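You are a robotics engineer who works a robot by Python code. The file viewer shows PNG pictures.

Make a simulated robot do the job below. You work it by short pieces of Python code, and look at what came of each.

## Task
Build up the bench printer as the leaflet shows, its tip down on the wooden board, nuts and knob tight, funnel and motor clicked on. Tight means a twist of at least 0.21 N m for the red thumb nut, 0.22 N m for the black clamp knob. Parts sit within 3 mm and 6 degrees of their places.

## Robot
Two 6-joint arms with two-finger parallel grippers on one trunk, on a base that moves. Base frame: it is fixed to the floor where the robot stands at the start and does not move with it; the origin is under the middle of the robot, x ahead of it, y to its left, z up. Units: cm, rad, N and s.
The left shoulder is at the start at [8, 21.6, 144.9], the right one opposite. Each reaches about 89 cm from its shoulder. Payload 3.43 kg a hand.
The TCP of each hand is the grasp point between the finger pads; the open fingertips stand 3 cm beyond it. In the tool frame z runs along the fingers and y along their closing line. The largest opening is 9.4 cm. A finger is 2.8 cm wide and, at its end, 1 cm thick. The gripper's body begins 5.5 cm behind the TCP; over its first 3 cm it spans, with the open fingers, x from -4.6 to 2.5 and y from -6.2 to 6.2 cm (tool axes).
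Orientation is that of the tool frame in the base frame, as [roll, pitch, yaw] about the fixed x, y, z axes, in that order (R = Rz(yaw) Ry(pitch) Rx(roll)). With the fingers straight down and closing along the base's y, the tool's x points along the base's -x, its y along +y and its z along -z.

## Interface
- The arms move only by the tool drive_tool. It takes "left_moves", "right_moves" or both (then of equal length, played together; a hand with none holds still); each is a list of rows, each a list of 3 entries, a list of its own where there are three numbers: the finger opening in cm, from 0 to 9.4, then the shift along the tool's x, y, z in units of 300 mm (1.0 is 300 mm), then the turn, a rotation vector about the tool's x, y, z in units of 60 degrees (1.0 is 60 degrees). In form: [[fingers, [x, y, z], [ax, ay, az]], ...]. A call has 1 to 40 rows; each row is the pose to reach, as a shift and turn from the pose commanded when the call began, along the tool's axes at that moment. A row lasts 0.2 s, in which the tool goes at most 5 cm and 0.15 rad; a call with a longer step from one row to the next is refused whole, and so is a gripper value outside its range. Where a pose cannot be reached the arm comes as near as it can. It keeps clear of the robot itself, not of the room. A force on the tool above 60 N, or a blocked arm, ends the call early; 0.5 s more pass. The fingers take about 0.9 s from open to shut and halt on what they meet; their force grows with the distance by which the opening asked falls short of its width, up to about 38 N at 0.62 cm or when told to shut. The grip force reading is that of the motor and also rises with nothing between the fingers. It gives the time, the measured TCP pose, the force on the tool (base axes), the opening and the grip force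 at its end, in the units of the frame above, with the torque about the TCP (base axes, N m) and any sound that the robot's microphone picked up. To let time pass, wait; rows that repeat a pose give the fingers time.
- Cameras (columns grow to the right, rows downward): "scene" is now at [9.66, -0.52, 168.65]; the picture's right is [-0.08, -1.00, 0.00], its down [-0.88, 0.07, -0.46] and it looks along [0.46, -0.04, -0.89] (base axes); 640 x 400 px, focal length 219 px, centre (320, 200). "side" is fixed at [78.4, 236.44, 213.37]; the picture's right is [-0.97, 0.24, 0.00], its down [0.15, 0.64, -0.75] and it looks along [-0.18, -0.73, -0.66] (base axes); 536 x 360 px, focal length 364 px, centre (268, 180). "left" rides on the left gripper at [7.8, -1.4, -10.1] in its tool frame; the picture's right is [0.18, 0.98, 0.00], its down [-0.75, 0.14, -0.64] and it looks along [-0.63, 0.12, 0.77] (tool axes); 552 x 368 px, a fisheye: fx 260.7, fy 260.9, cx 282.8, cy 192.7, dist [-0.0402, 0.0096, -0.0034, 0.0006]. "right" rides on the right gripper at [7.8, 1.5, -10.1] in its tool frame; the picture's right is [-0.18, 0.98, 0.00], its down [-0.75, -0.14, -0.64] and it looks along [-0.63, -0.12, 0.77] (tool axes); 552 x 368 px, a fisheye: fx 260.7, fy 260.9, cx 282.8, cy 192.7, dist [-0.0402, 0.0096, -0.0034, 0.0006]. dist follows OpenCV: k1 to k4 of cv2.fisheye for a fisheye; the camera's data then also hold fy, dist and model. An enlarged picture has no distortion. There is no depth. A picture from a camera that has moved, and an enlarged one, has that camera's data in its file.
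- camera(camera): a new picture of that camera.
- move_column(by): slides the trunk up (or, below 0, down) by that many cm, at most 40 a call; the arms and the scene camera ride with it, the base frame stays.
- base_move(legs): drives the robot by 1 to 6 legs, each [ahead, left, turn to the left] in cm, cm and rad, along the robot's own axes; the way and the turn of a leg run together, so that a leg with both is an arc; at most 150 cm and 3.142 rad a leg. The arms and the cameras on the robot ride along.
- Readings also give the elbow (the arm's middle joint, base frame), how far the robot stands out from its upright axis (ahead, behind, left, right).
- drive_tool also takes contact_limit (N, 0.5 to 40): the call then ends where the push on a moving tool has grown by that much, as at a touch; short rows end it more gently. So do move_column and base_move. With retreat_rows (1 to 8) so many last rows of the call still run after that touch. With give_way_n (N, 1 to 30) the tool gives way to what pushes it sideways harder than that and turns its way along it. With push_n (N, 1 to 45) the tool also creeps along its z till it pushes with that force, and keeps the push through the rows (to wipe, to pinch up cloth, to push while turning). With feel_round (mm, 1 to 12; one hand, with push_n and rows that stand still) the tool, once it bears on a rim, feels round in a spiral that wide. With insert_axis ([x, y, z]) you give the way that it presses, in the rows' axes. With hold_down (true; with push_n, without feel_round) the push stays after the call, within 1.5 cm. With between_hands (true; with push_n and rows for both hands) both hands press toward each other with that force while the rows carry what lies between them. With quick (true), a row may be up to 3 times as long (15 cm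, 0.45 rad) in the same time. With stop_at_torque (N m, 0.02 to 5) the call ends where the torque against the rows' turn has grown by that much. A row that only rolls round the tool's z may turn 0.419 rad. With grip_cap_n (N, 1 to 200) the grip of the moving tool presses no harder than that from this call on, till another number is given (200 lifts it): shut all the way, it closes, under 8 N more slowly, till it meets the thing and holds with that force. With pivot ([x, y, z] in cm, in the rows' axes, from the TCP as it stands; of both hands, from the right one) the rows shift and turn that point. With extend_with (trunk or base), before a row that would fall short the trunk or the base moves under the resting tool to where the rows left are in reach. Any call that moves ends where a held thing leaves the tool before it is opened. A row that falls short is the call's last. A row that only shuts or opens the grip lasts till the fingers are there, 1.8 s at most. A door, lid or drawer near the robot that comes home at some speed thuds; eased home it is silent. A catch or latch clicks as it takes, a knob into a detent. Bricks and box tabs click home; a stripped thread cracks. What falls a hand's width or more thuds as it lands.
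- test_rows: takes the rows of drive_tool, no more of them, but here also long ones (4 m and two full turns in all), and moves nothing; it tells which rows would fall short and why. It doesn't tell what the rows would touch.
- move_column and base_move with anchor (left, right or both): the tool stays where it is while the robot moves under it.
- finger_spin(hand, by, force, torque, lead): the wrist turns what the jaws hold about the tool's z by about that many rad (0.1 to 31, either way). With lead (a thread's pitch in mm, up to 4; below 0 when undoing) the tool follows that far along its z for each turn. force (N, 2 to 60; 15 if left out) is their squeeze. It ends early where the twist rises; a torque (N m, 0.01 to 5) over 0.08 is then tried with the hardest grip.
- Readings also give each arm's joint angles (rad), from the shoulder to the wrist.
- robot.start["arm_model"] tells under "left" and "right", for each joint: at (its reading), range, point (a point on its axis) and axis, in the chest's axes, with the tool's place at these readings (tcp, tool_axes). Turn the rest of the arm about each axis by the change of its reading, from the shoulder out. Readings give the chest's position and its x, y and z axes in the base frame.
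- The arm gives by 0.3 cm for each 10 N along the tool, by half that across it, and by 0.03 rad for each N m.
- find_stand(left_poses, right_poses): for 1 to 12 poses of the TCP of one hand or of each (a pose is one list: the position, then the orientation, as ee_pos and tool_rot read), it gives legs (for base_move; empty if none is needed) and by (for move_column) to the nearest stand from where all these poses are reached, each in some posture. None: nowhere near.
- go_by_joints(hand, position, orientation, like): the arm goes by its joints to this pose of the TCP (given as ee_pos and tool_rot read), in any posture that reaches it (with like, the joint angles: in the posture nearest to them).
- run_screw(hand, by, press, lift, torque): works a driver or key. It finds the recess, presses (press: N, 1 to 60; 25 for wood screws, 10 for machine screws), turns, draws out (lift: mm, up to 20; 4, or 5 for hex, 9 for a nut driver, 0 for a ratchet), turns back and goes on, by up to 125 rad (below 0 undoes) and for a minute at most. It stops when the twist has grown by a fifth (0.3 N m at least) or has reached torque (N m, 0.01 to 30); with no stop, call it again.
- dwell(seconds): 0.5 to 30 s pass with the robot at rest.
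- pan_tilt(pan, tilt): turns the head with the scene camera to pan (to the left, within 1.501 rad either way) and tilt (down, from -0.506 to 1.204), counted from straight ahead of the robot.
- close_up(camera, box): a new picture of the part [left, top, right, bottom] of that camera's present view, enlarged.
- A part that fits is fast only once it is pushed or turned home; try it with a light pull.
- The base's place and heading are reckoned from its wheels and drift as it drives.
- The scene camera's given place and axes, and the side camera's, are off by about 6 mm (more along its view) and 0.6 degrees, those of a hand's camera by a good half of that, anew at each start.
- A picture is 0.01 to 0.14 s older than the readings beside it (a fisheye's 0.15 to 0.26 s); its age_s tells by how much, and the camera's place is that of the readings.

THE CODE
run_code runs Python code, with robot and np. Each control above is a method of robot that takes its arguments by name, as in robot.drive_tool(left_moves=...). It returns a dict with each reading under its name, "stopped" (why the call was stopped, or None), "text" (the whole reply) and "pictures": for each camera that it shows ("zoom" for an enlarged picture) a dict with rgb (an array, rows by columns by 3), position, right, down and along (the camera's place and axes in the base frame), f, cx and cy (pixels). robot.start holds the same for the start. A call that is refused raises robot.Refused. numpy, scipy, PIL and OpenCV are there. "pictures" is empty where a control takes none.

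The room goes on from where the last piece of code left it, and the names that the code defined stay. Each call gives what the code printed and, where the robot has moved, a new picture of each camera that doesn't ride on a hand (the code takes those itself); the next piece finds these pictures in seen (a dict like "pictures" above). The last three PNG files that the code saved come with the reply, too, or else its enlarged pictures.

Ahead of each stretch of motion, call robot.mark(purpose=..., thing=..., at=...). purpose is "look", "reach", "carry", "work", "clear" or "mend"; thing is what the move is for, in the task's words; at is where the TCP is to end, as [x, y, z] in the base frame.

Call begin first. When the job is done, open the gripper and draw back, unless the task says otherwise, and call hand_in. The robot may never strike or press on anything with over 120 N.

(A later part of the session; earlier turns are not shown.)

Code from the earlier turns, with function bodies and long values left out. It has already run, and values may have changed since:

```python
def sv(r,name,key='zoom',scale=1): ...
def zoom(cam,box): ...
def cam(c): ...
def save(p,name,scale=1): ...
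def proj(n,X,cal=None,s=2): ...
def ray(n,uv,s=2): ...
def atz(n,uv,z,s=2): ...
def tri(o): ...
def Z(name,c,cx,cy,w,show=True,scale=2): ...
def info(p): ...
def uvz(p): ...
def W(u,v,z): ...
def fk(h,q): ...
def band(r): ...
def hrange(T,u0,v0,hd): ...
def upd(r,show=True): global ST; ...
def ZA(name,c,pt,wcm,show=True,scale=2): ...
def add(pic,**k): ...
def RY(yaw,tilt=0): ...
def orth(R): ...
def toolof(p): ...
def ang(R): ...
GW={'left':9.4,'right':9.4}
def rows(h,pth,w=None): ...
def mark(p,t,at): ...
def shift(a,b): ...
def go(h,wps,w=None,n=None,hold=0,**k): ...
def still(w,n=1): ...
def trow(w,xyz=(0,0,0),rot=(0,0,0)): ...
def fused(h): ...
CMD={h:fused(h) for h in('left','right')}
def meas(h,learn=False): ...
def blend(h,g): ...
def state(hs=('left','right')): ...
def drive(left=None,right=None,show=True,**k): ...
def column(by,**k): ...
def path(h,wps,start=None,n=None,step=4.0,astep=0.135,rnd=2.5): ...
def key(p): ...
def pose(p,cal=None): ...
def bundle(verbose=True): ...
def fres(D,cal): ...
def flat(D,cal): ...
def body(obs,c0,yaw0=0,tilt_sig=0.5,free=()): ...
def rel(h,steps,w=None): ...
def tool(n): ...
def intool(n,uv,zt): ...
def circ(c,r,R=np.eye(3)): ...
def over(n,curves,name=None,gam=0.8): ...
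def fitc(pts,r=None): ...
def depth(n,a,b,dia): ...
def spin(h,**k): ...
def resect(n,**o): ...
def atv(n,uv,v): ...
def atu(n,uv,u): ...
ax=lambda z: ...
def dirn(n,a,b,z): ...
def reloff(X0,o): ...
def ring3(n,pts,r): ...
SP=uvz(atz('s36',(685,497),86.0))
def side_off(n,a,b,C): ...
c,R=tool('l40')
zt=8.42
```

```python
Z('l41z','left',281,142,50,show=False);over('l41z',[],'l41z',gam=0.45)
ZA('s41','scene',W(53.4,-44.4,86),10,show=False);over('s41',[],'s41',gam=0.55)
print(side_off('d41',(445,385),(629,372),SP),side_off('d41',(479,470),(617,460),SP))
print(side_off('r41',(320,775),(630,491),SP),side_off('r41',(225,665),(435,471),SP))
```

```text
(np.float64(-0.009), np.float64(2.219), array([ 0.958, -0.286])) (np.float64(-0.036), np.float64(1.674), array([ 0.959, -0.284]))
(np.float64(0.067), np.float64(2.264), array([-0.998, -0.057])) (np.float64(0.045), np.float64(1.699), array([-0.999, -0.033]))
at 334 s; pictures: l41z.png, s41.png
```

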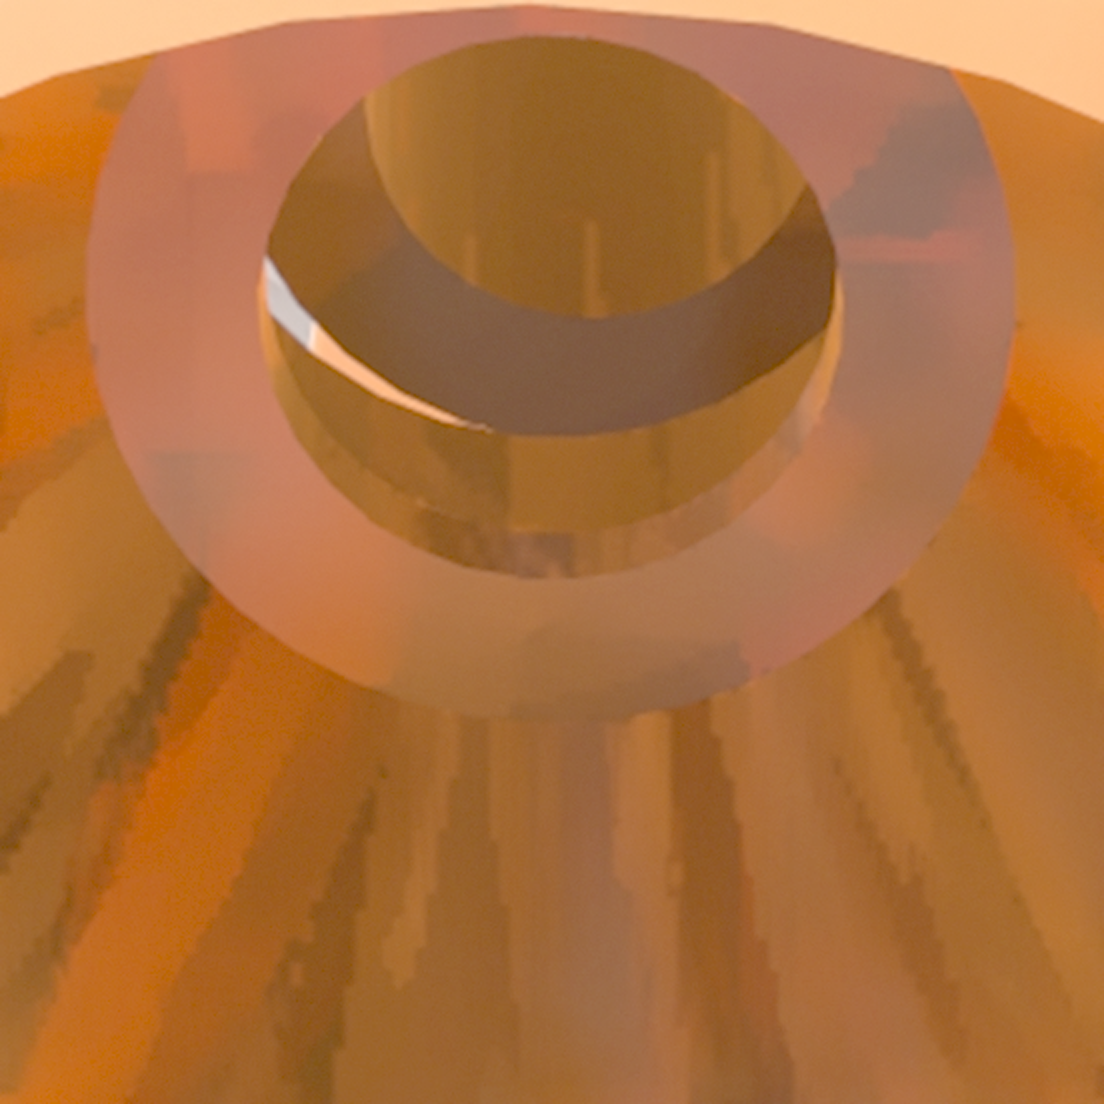

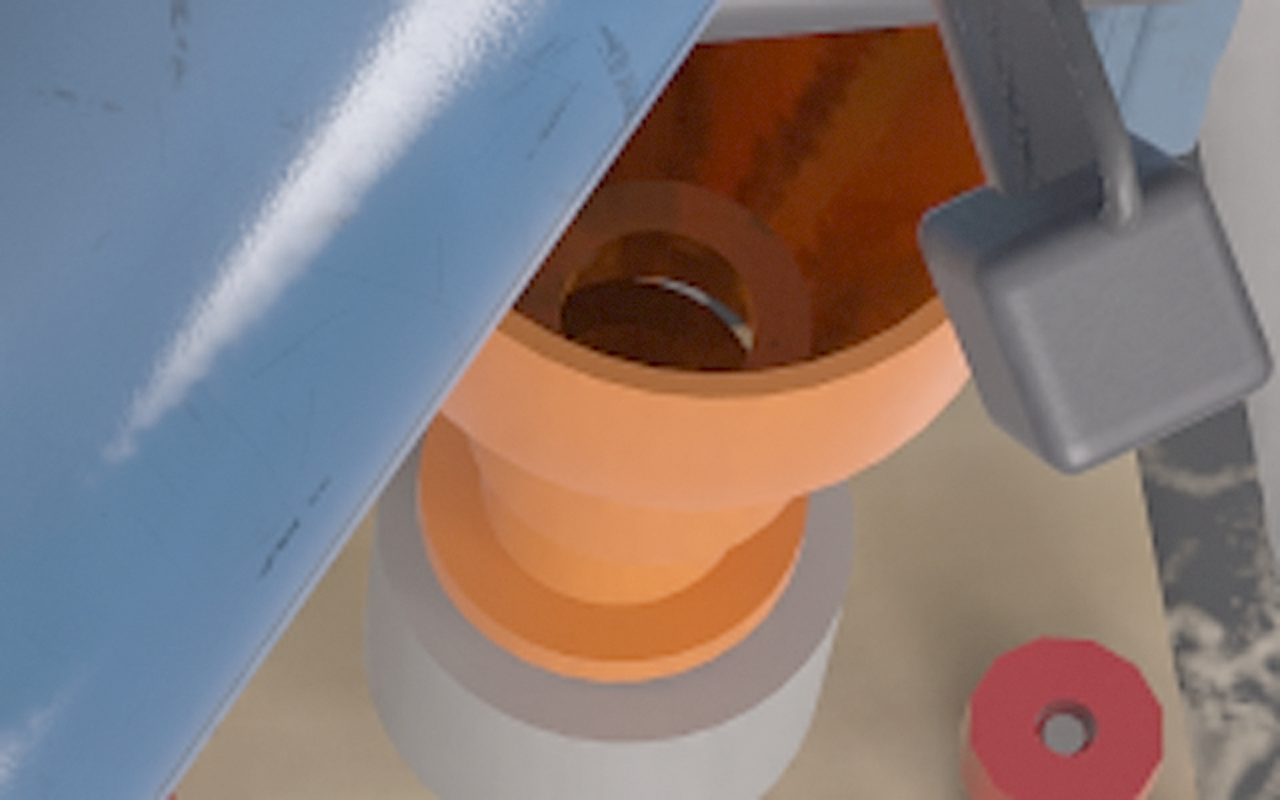

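```python
b_=fitc([intool('l41z',a,8.38) for a in [(364,100),(385,190),(440,262),(520,308),(600,319),(700,293),(770,240),(806,188)]])
s_=fitc([intool('l41z',a,8.38) for a in [(268,305),(310,347),(380,397),(465,425),(560,435),(700,407),(830,320)]]);print(b_,s_)
dy=float(np.clip(b_[1]-s_[1],0.08,0.2));print(dy)
m=[trow(0,(0,0.02,-.14)),trow(0,(0,dy,-.16)),trow(0,(0,dy+.01,-.08))]+[trow(0,(0,dy+.01,z)) for z in(.05,.18,.32,.5)]+[trow(0,(0,dy-0.08,z)) for z in(.8,1.05,1.3,1.5,1.7,1.9,2.1,2.3,2.5)]
r=drive(left=m,contact_limit=6)
Z('l42z','left',281,142,50,show=False);over('l42z',[],'l42z',gam=0.45);ZA('d42','side',W(53.4,-44.4,87),20);ZA('r42','right',W(53.4,-44.35,86),9)
```

```text
[0.104 0.164 1.051 0.003] [ 0.116 -0.027  1.699  0.006]
0.1914336940546391
left est [ 53.538 -44.204  94.354] [0.035 0.025 0.038] | read [ 53.538 -44.204  94.354] [0.035 0.025 0.038] 
   w 8.06 grip 37.9 F [-0.783  0.166  1.4  ] T [-0.052  0.042 -0.04 ] q [-0.7, 0.426, 0.0, 1.426, 0.0, -1.854, 0.73]
chest [14.34, -29.98, 141.06] t 336.2 stopped stopped in row 8 (left hand): the force on the tool changed by as much as was asked; the commanded pose now lies on the row's line, as far along as the tool got
['stops so far: 1', "stopped in row 8 (left hand): the force on the tool changed by as much as was asked; the commanded pose now lies on the row's line, as far along as the tool got"] []
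at 336 s; pictures: scene, side, l42z.png, d42.png, r42.png
```

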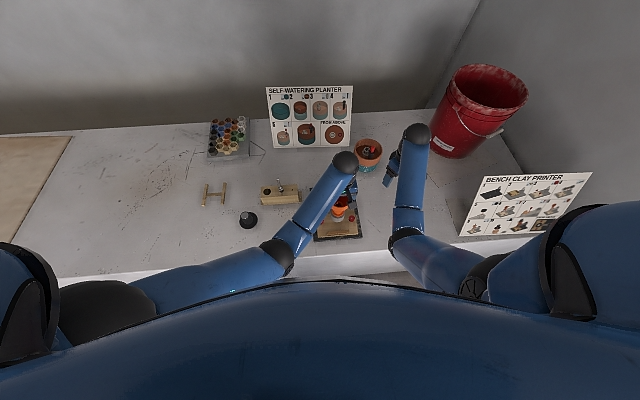

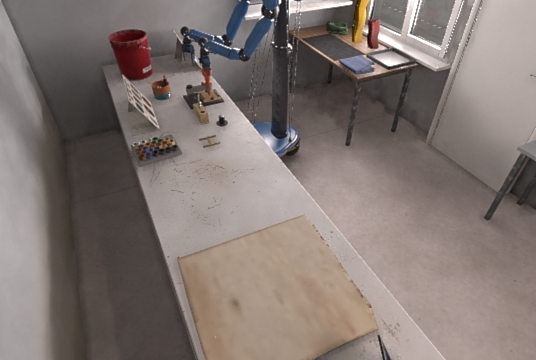

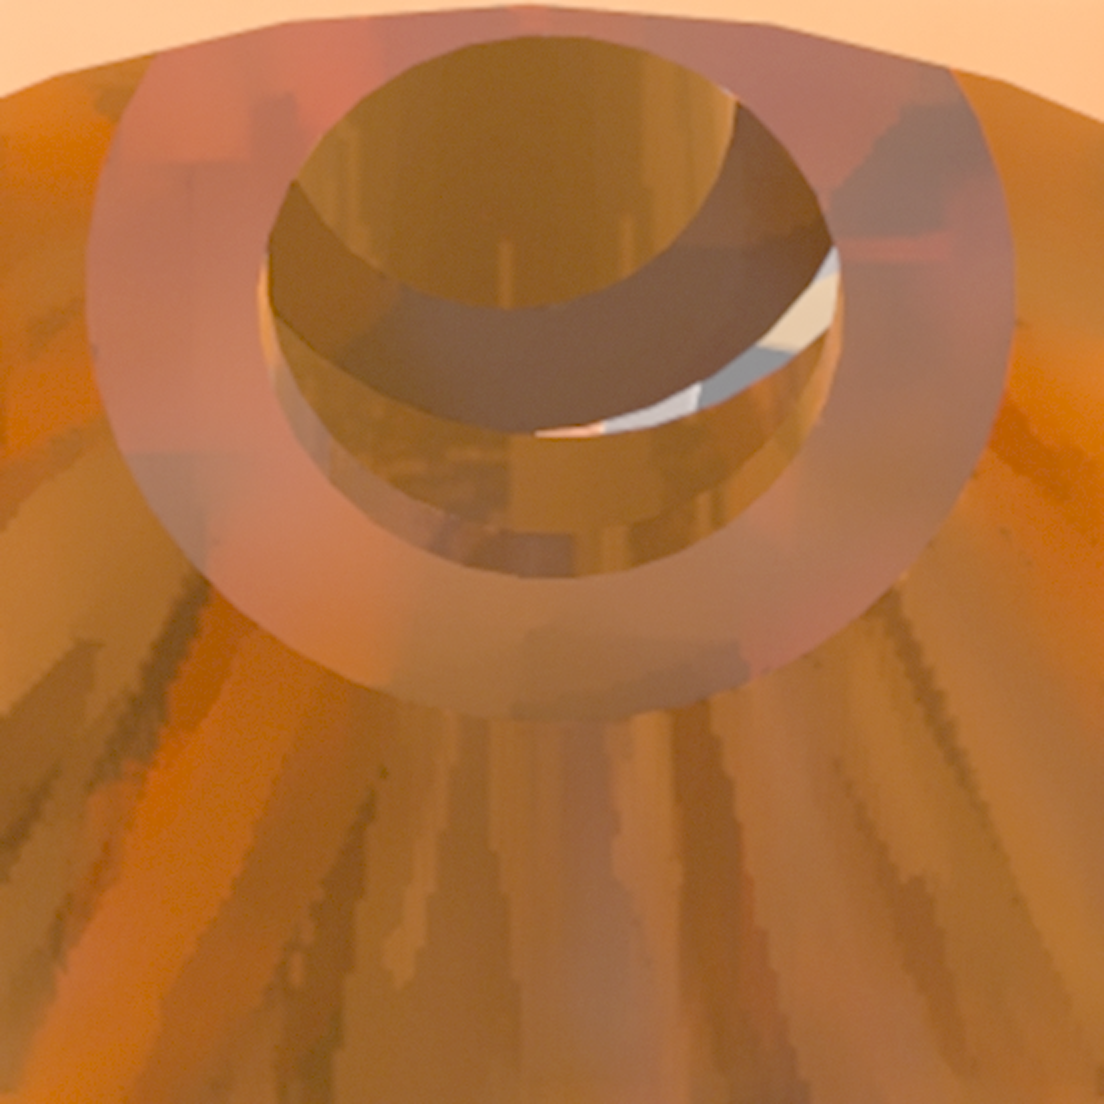

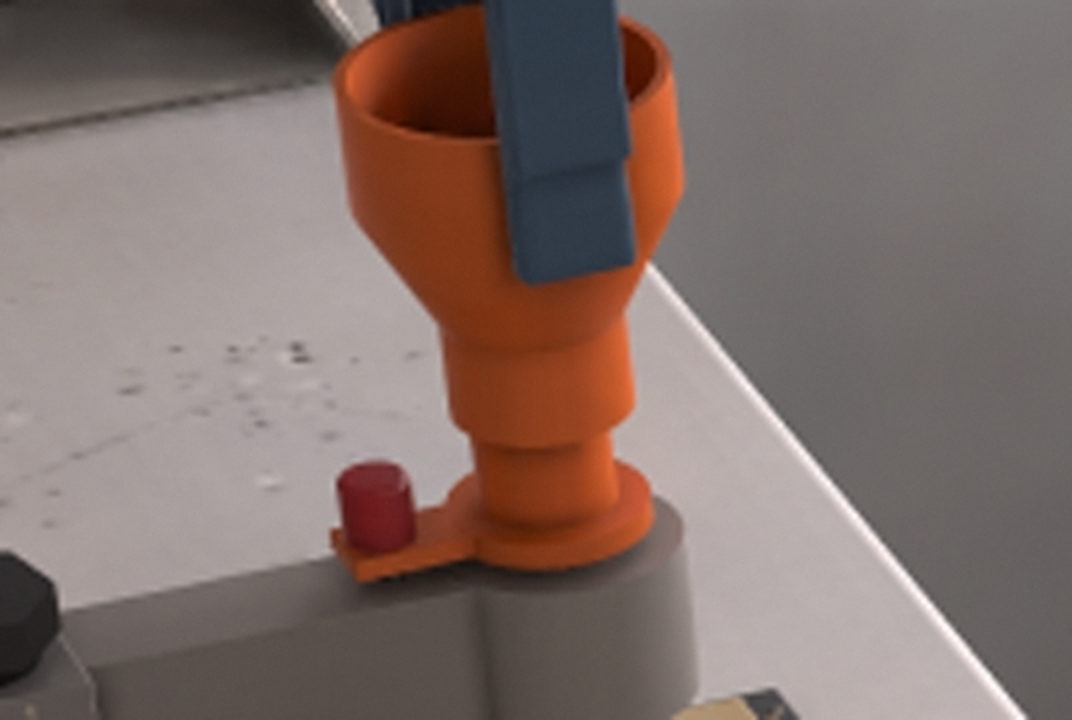

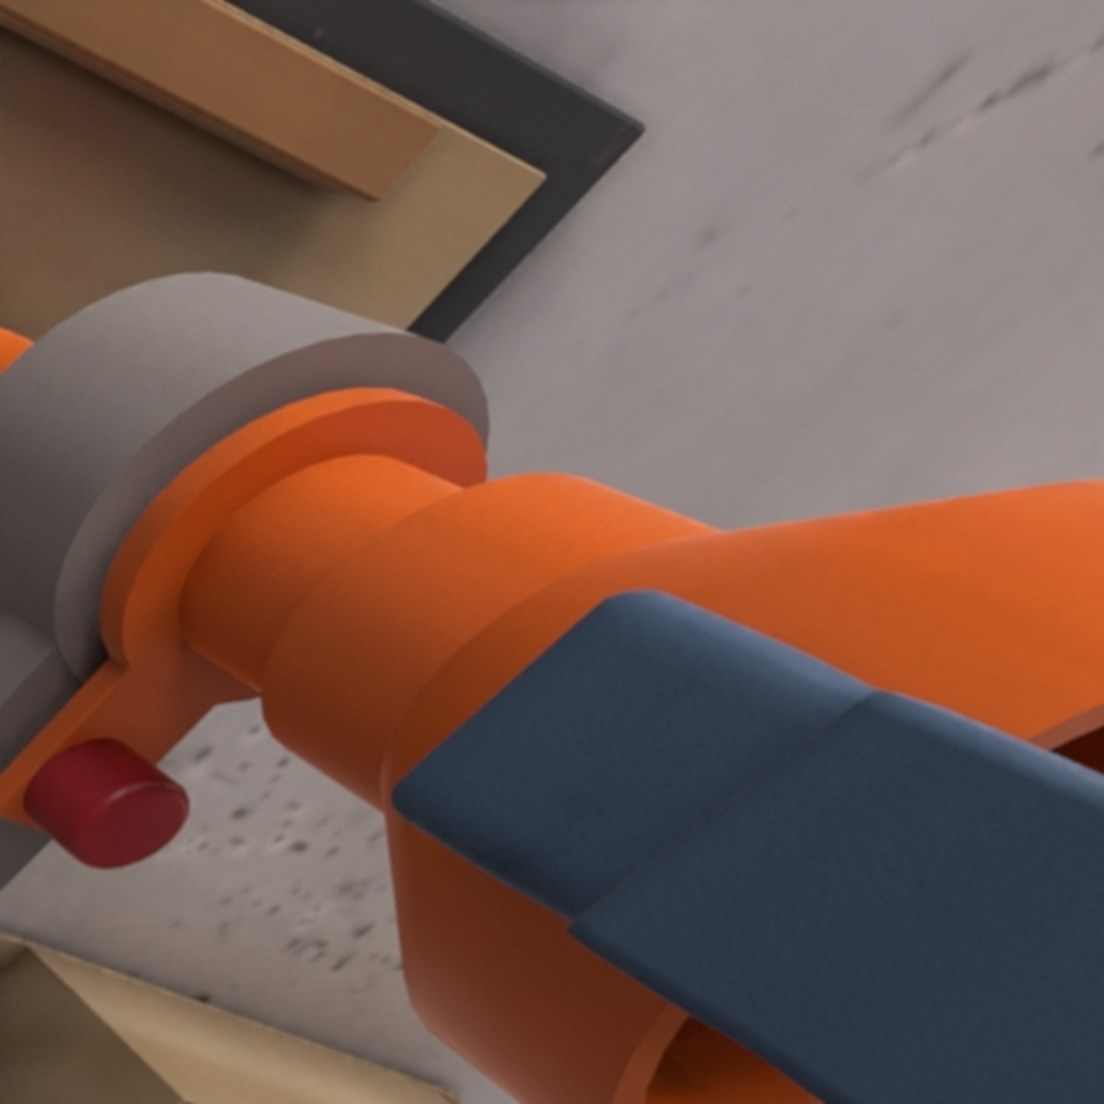

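```python
b_=fitc([intool('l42z',a,8.38) for a in [(296,182),(345,247),(420,293),(510,310),(600,290),(680,232),(722,165),(736,103)]]);print(b_)
d=b_[:2]-s_[:2];print(d)
r=drive(left=[trow(0,(d[0]*f,d[1]*f,0.02)) for f in(.35,.7,.95,1)])
Z('l43z','left',281,142,50,show=False);over('l43z',[],'l43z',gam=0.45)
```

```text
[ 0.079 -0.251  1.055  0.002]
[-0.037 -0.223]
left est [ 53.607 -44.428  94.333] [0.033 0.026 0.066] | read [ 53.702 -44.43   94.328] [0.029 0.03  0.149] 
   w 8.06 grip 37.8 F [-0.427  0.397  3.1  ] T [-0.022  0.087 -0.01 ] q [-0.702, 0.435, 0.0, 1.412, -0.002, -1.848, 0.731]
chest [14.31, -29.96, 141.06] t 337.5 stopped None
['stops so far: 1'] []
at 337 s; pictures: scene, side, l43z.png
```

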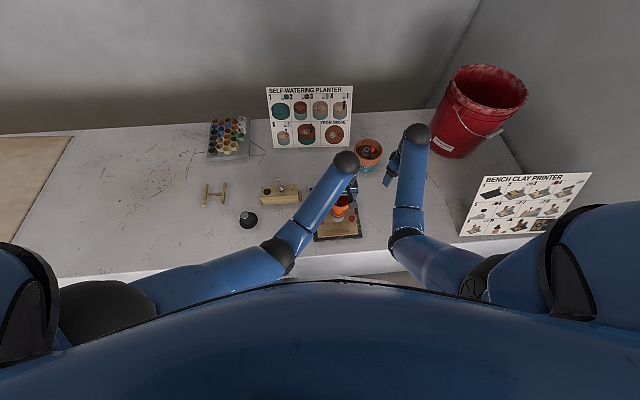

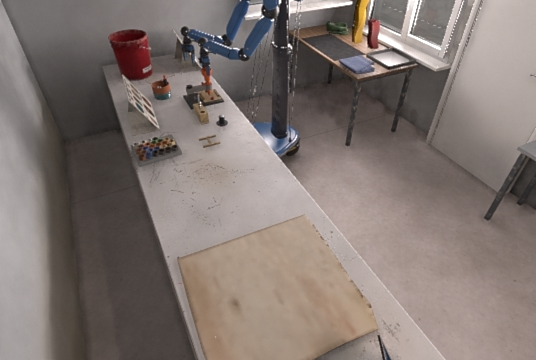

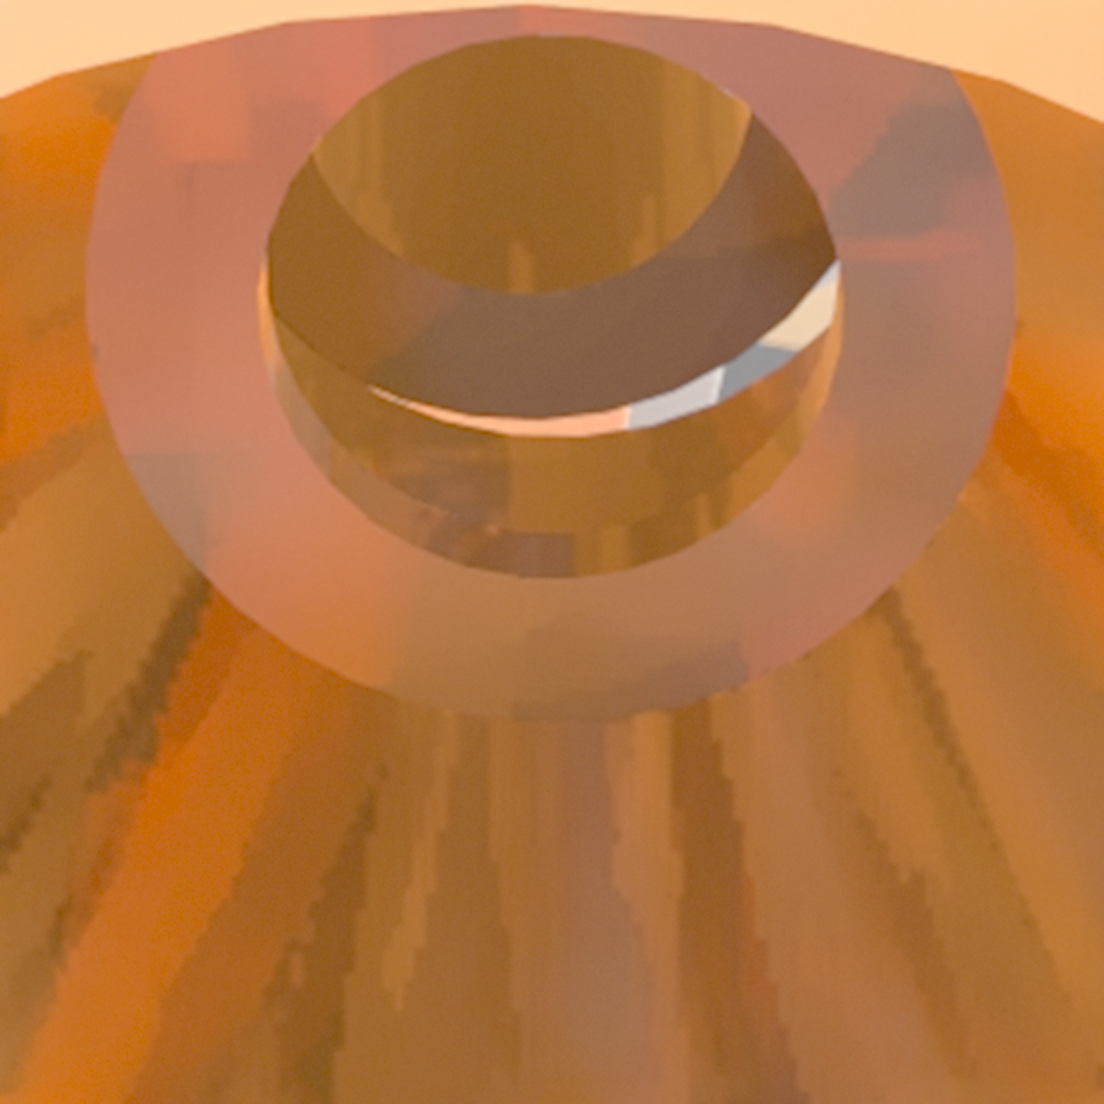

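```python
mark('work','funnel',(53.45,-44.38,91.8))
r=drive(left=still(0,5),push_n=15,feel_round=4)
Z('l44z','left',281,142,50,show=False);over('l44z',[],'l44z',gam=0.45);ZA('d44','side',W(53.4,-44.4,87),20);ZA('r44','right',W(53.4,-44.35,86),9)
```

```text
left est [ 53.776 -44.172  92.376] [ 0.075  0.231 -0.841] | read [ 53.776 -44.172  92.376] [ 0.075  0.231 -0.841] 
   w 8.06 grip 37.4 F [-0.412 -0.015  1.5  ] T [0.036 0.023 0.01 ] q [-0.695, 0.414, 0.0, 1.384, 0.01, -1.784, 0.728]
chest [14.36, -29.96, 141.05] t 344.4 stopped stopped in row 5 (left hand): it sank and bears again, or is held from two sides; the commanded pose is now the measured one
['heard: snap', 'stops so far: 1', 'stopped in row 5 (left hand): it sank and bears again, or is held from two sides; the commanded pose is now the measured one'] ['left_mean force: [-0.17, 0.78, 6.76]', 'right_mean force: [-0.04, -0.04, 0.03]', 'heard: snap']
at 344 s; pictures: scene, side, l44z.png, d44.png, r44.png
```

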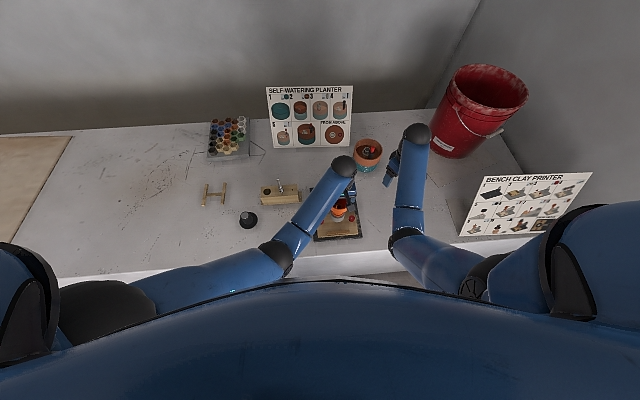

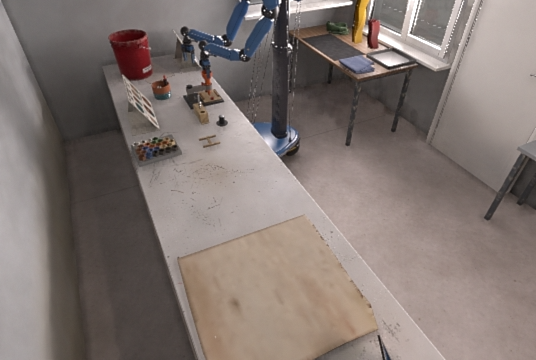

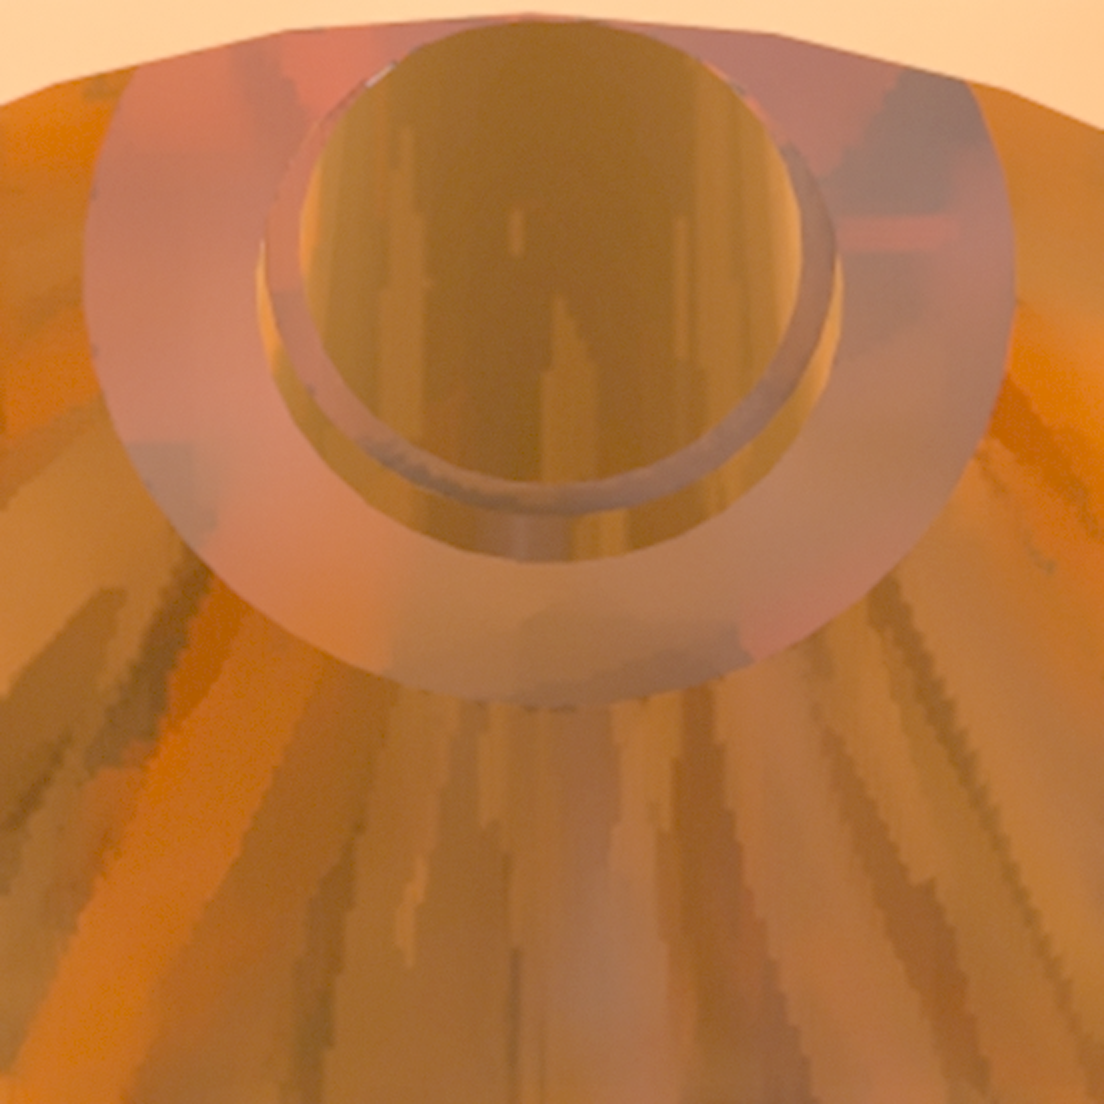

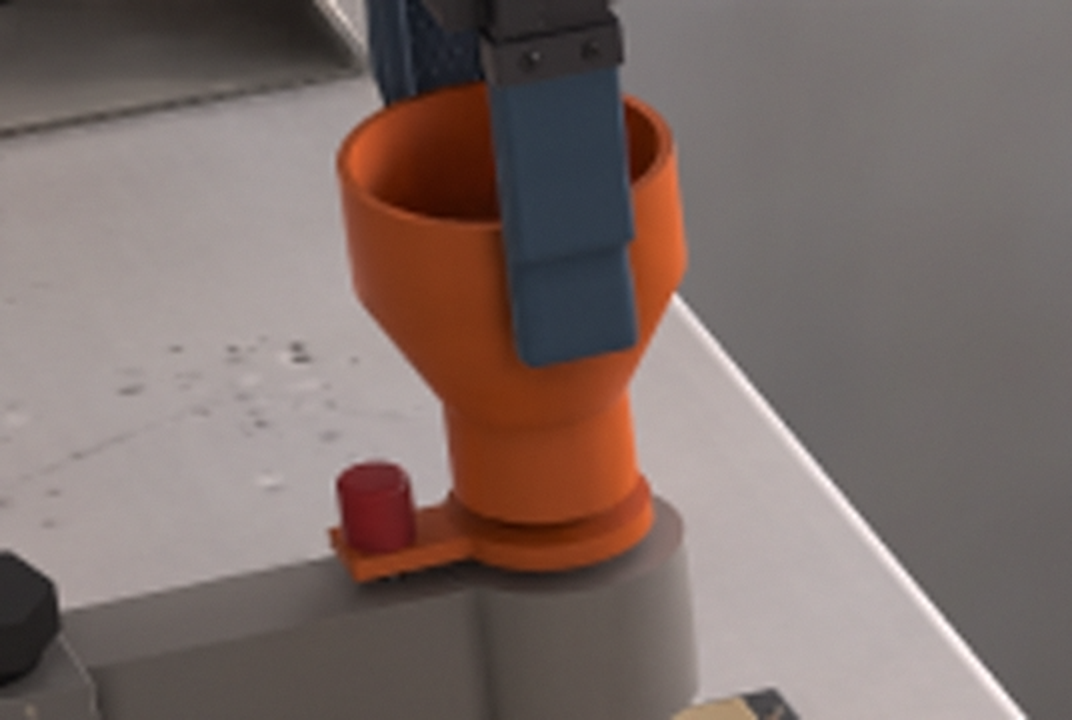

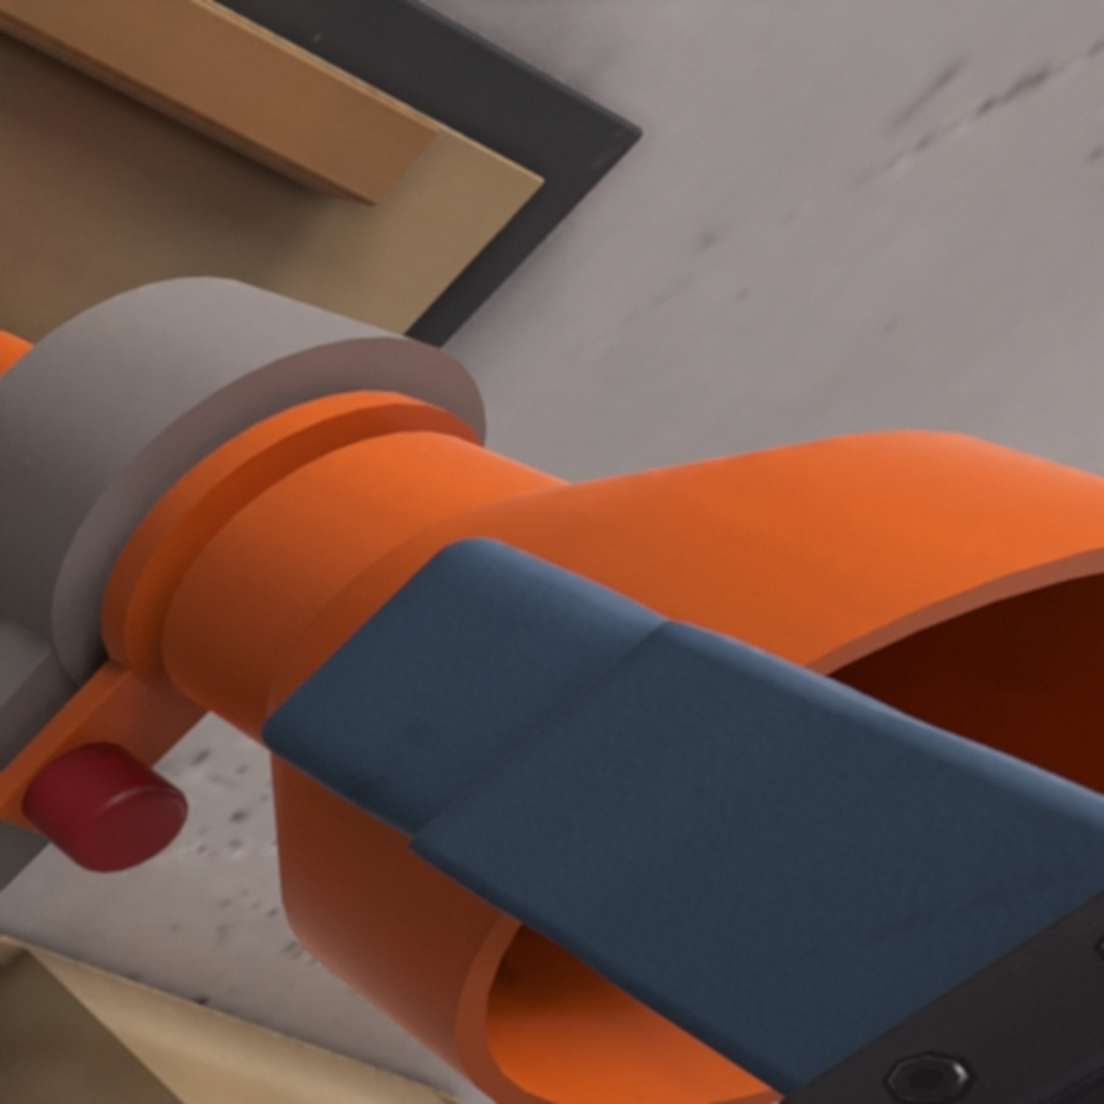

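```python
Z('l44','left',283,150,240);ZA('d44t','side',W(53.4,-44.4,77),18);ZA('r44t','right',W(53.4,-45.35,76),11)
```

```text
at 344 s; pictures: l44.png, d44t.png, r44t.png
```

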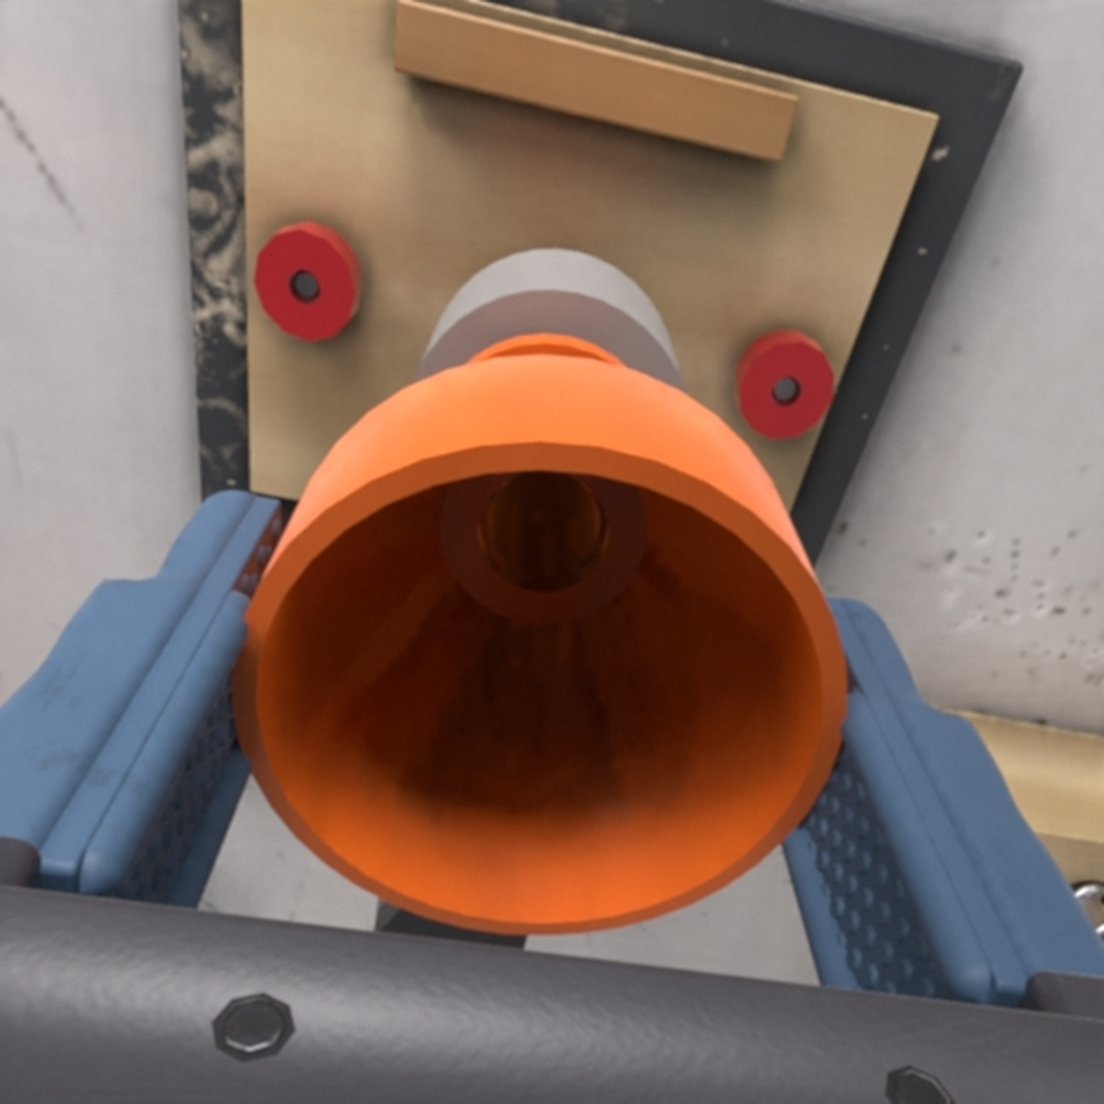

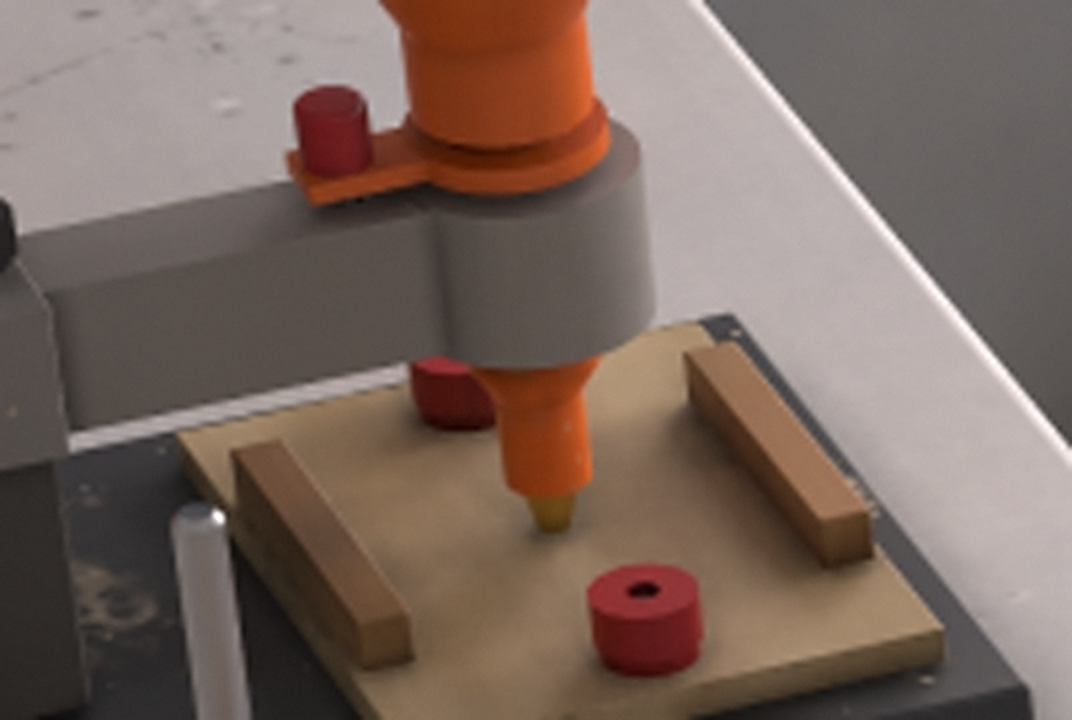

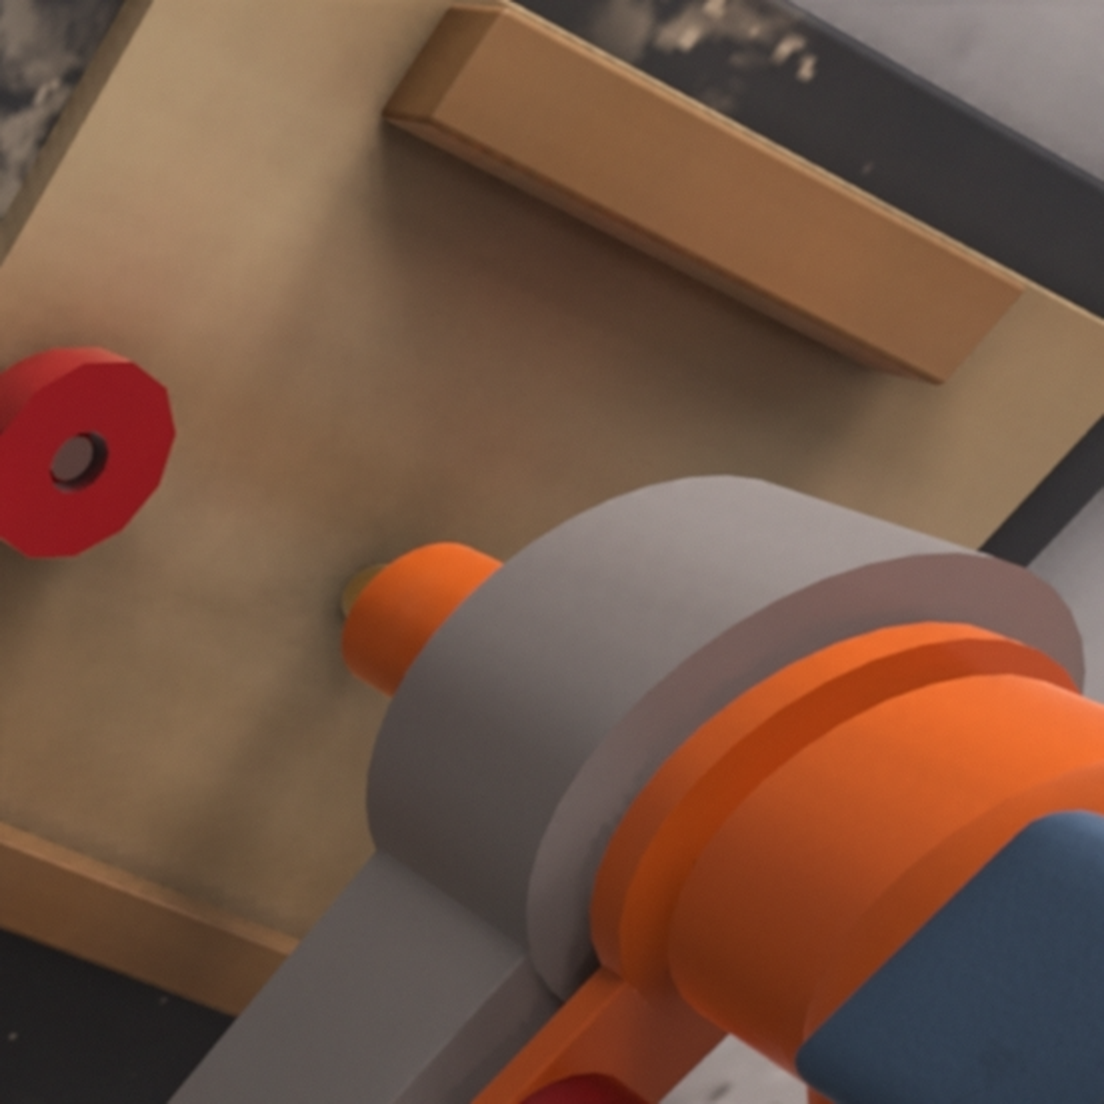

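```python
state()
import inspect
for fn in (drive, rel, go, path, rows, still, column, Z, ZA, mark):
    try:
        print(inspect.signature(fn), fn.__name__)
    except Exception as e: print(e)
Z('l45','left',283,170,300,show=True)
ZA('r45','right',W(53.4,-44.3,83),26)
ZA('d45','side',W(53.4,-44.3,83),36)
```

```text
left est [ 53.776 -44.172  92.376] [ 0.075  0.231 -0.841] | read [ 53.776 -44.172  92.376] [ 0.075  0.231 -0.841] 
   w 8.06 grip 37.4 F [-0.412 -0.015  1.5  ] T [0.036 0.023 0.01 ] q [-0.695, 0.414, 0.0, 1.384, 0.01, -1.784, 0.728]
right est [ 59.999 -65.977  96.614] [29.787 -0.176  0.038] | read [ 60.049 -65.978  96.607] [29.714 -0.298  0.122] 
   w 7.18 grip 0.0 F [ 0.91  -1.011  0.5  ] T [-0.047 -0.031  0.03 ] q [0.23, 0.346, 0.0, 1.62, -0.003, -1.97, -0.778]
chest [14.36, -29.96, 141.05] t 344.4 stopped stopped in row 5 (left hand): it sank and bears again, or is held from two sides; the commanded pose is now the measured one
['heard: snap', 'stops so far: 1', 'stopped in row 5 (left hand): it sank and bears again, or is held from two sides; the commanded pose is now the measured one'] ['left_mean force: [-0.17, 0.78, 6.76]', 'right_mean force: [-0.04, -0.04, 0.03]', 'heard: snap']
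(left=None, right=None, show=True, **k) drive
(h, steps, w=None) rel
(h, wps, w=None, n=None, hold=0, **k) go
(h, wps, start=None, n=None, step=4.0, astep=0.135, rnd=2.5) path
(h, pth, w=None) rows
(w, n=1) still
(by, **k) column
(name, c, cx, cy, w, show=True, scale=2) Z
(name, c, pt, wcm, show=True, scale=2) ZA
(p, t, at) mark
at 344 s; pictures: l45.png, r45.png, d45.png
```

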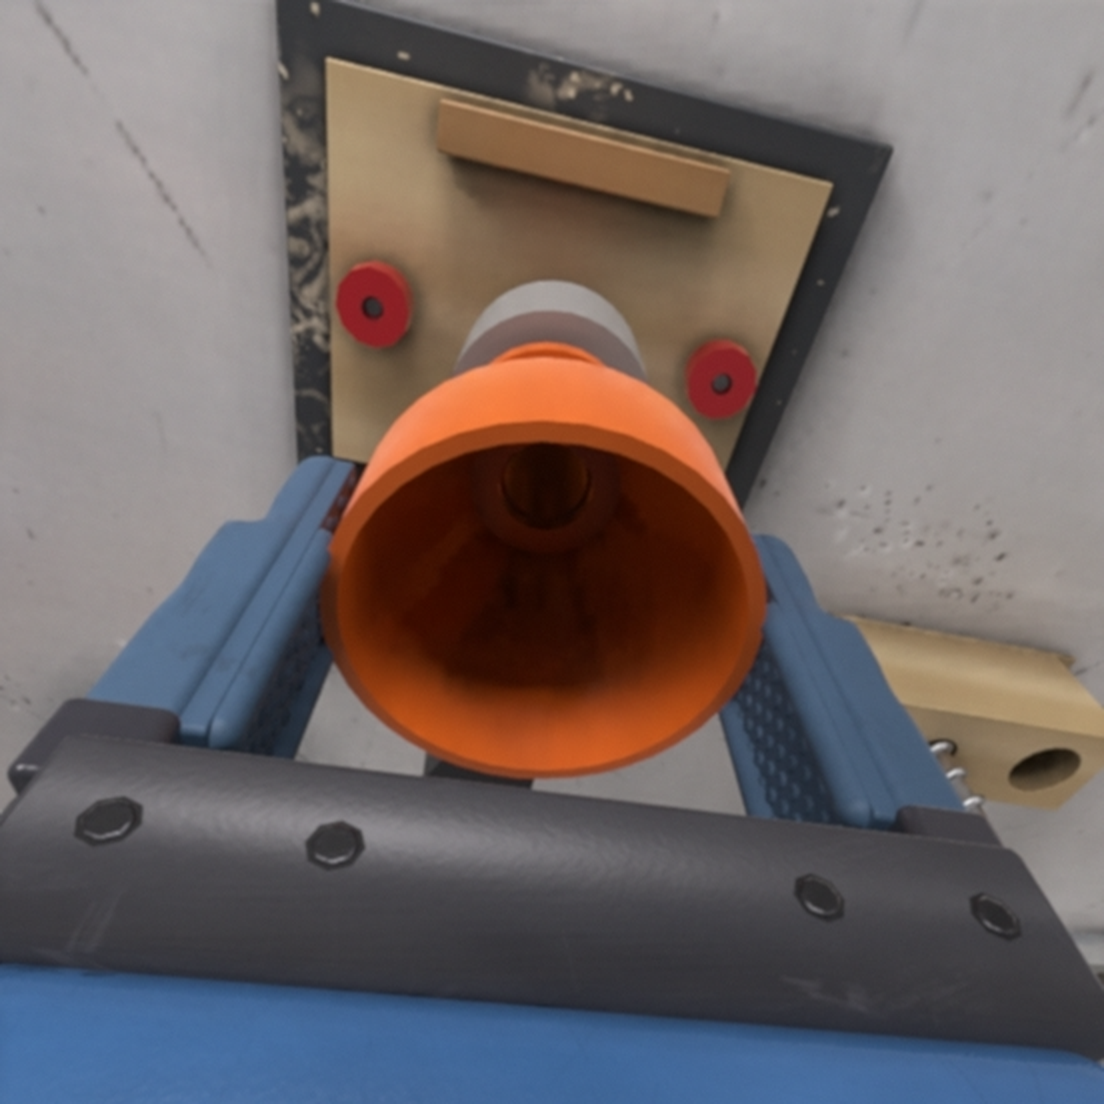

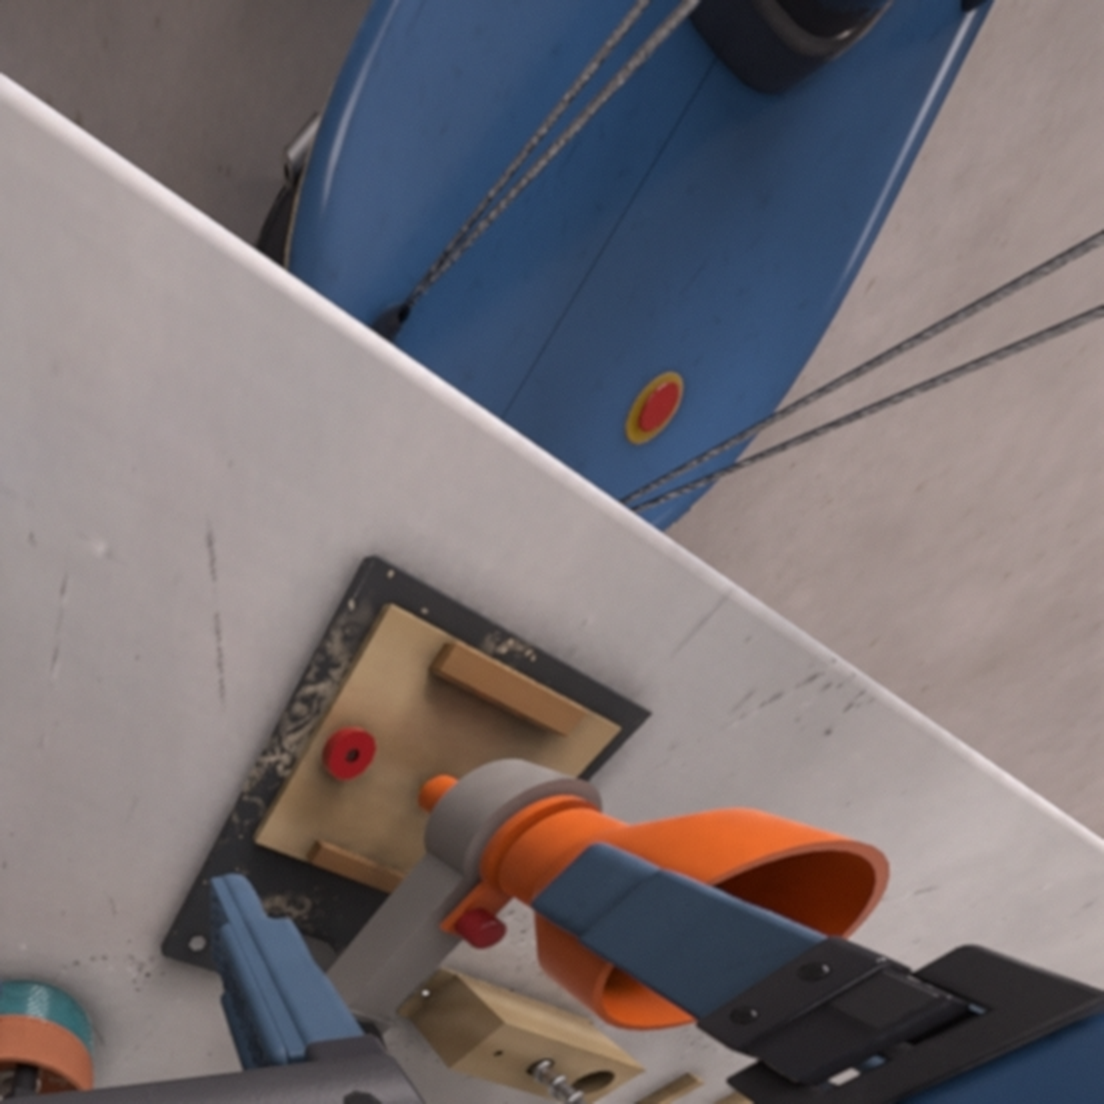

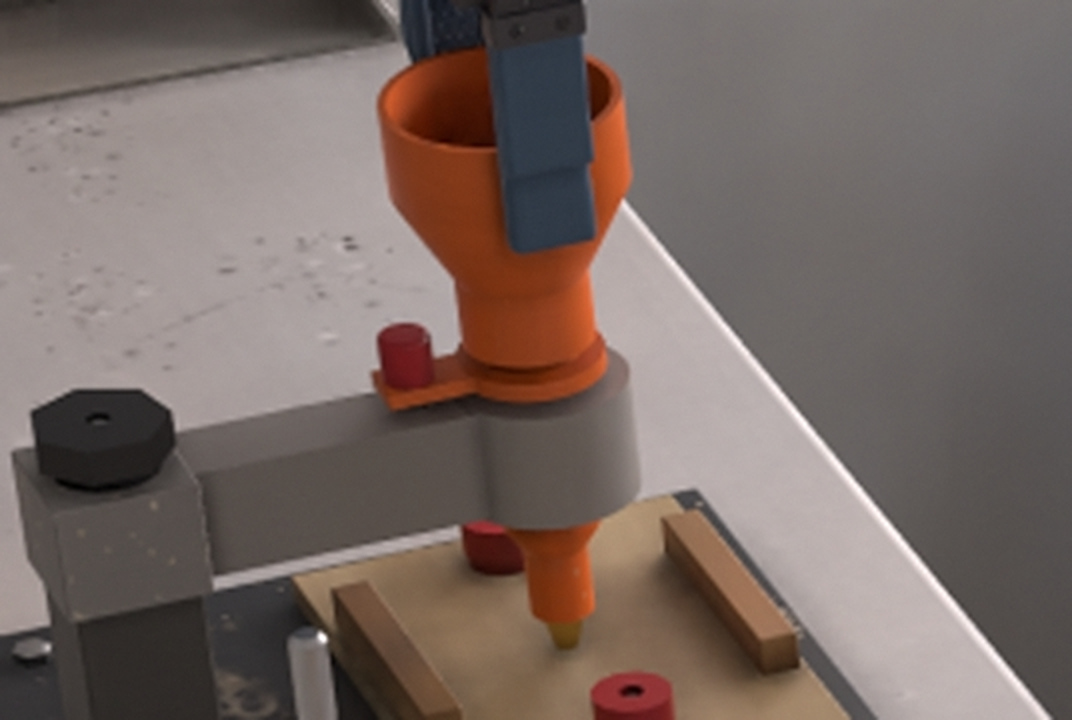

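```python
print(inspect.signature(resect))
try:
    resect('l44',studL=(786,389),studR=(305,286),sp2=(939,153),sp9=(922,251))
    print(tool('l44'))
except Exception as e: print('err',e)
ZA('d45t','side',W(53.4,-44.3,79),20)
ZA('r45t','right',W(53.4,-44.3,83),11)
print(CMD['left'], GW)
```

```text
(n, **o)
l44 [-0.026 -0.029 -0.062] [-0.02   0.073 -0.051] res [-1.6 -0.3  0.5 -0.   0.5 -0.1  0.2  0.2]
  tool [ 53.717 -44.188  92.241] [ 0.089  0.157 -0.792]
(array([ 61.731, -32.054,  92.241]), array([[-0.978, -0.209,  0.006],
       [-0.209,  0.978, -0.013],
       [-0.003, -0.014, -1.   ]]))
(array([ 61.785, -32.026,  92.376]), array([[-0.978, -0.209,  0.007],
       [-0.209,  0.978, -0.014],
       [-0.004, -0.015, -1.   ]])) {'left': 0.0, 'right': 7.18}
at 344 s; pictures: d45t.png, r45t.png
```

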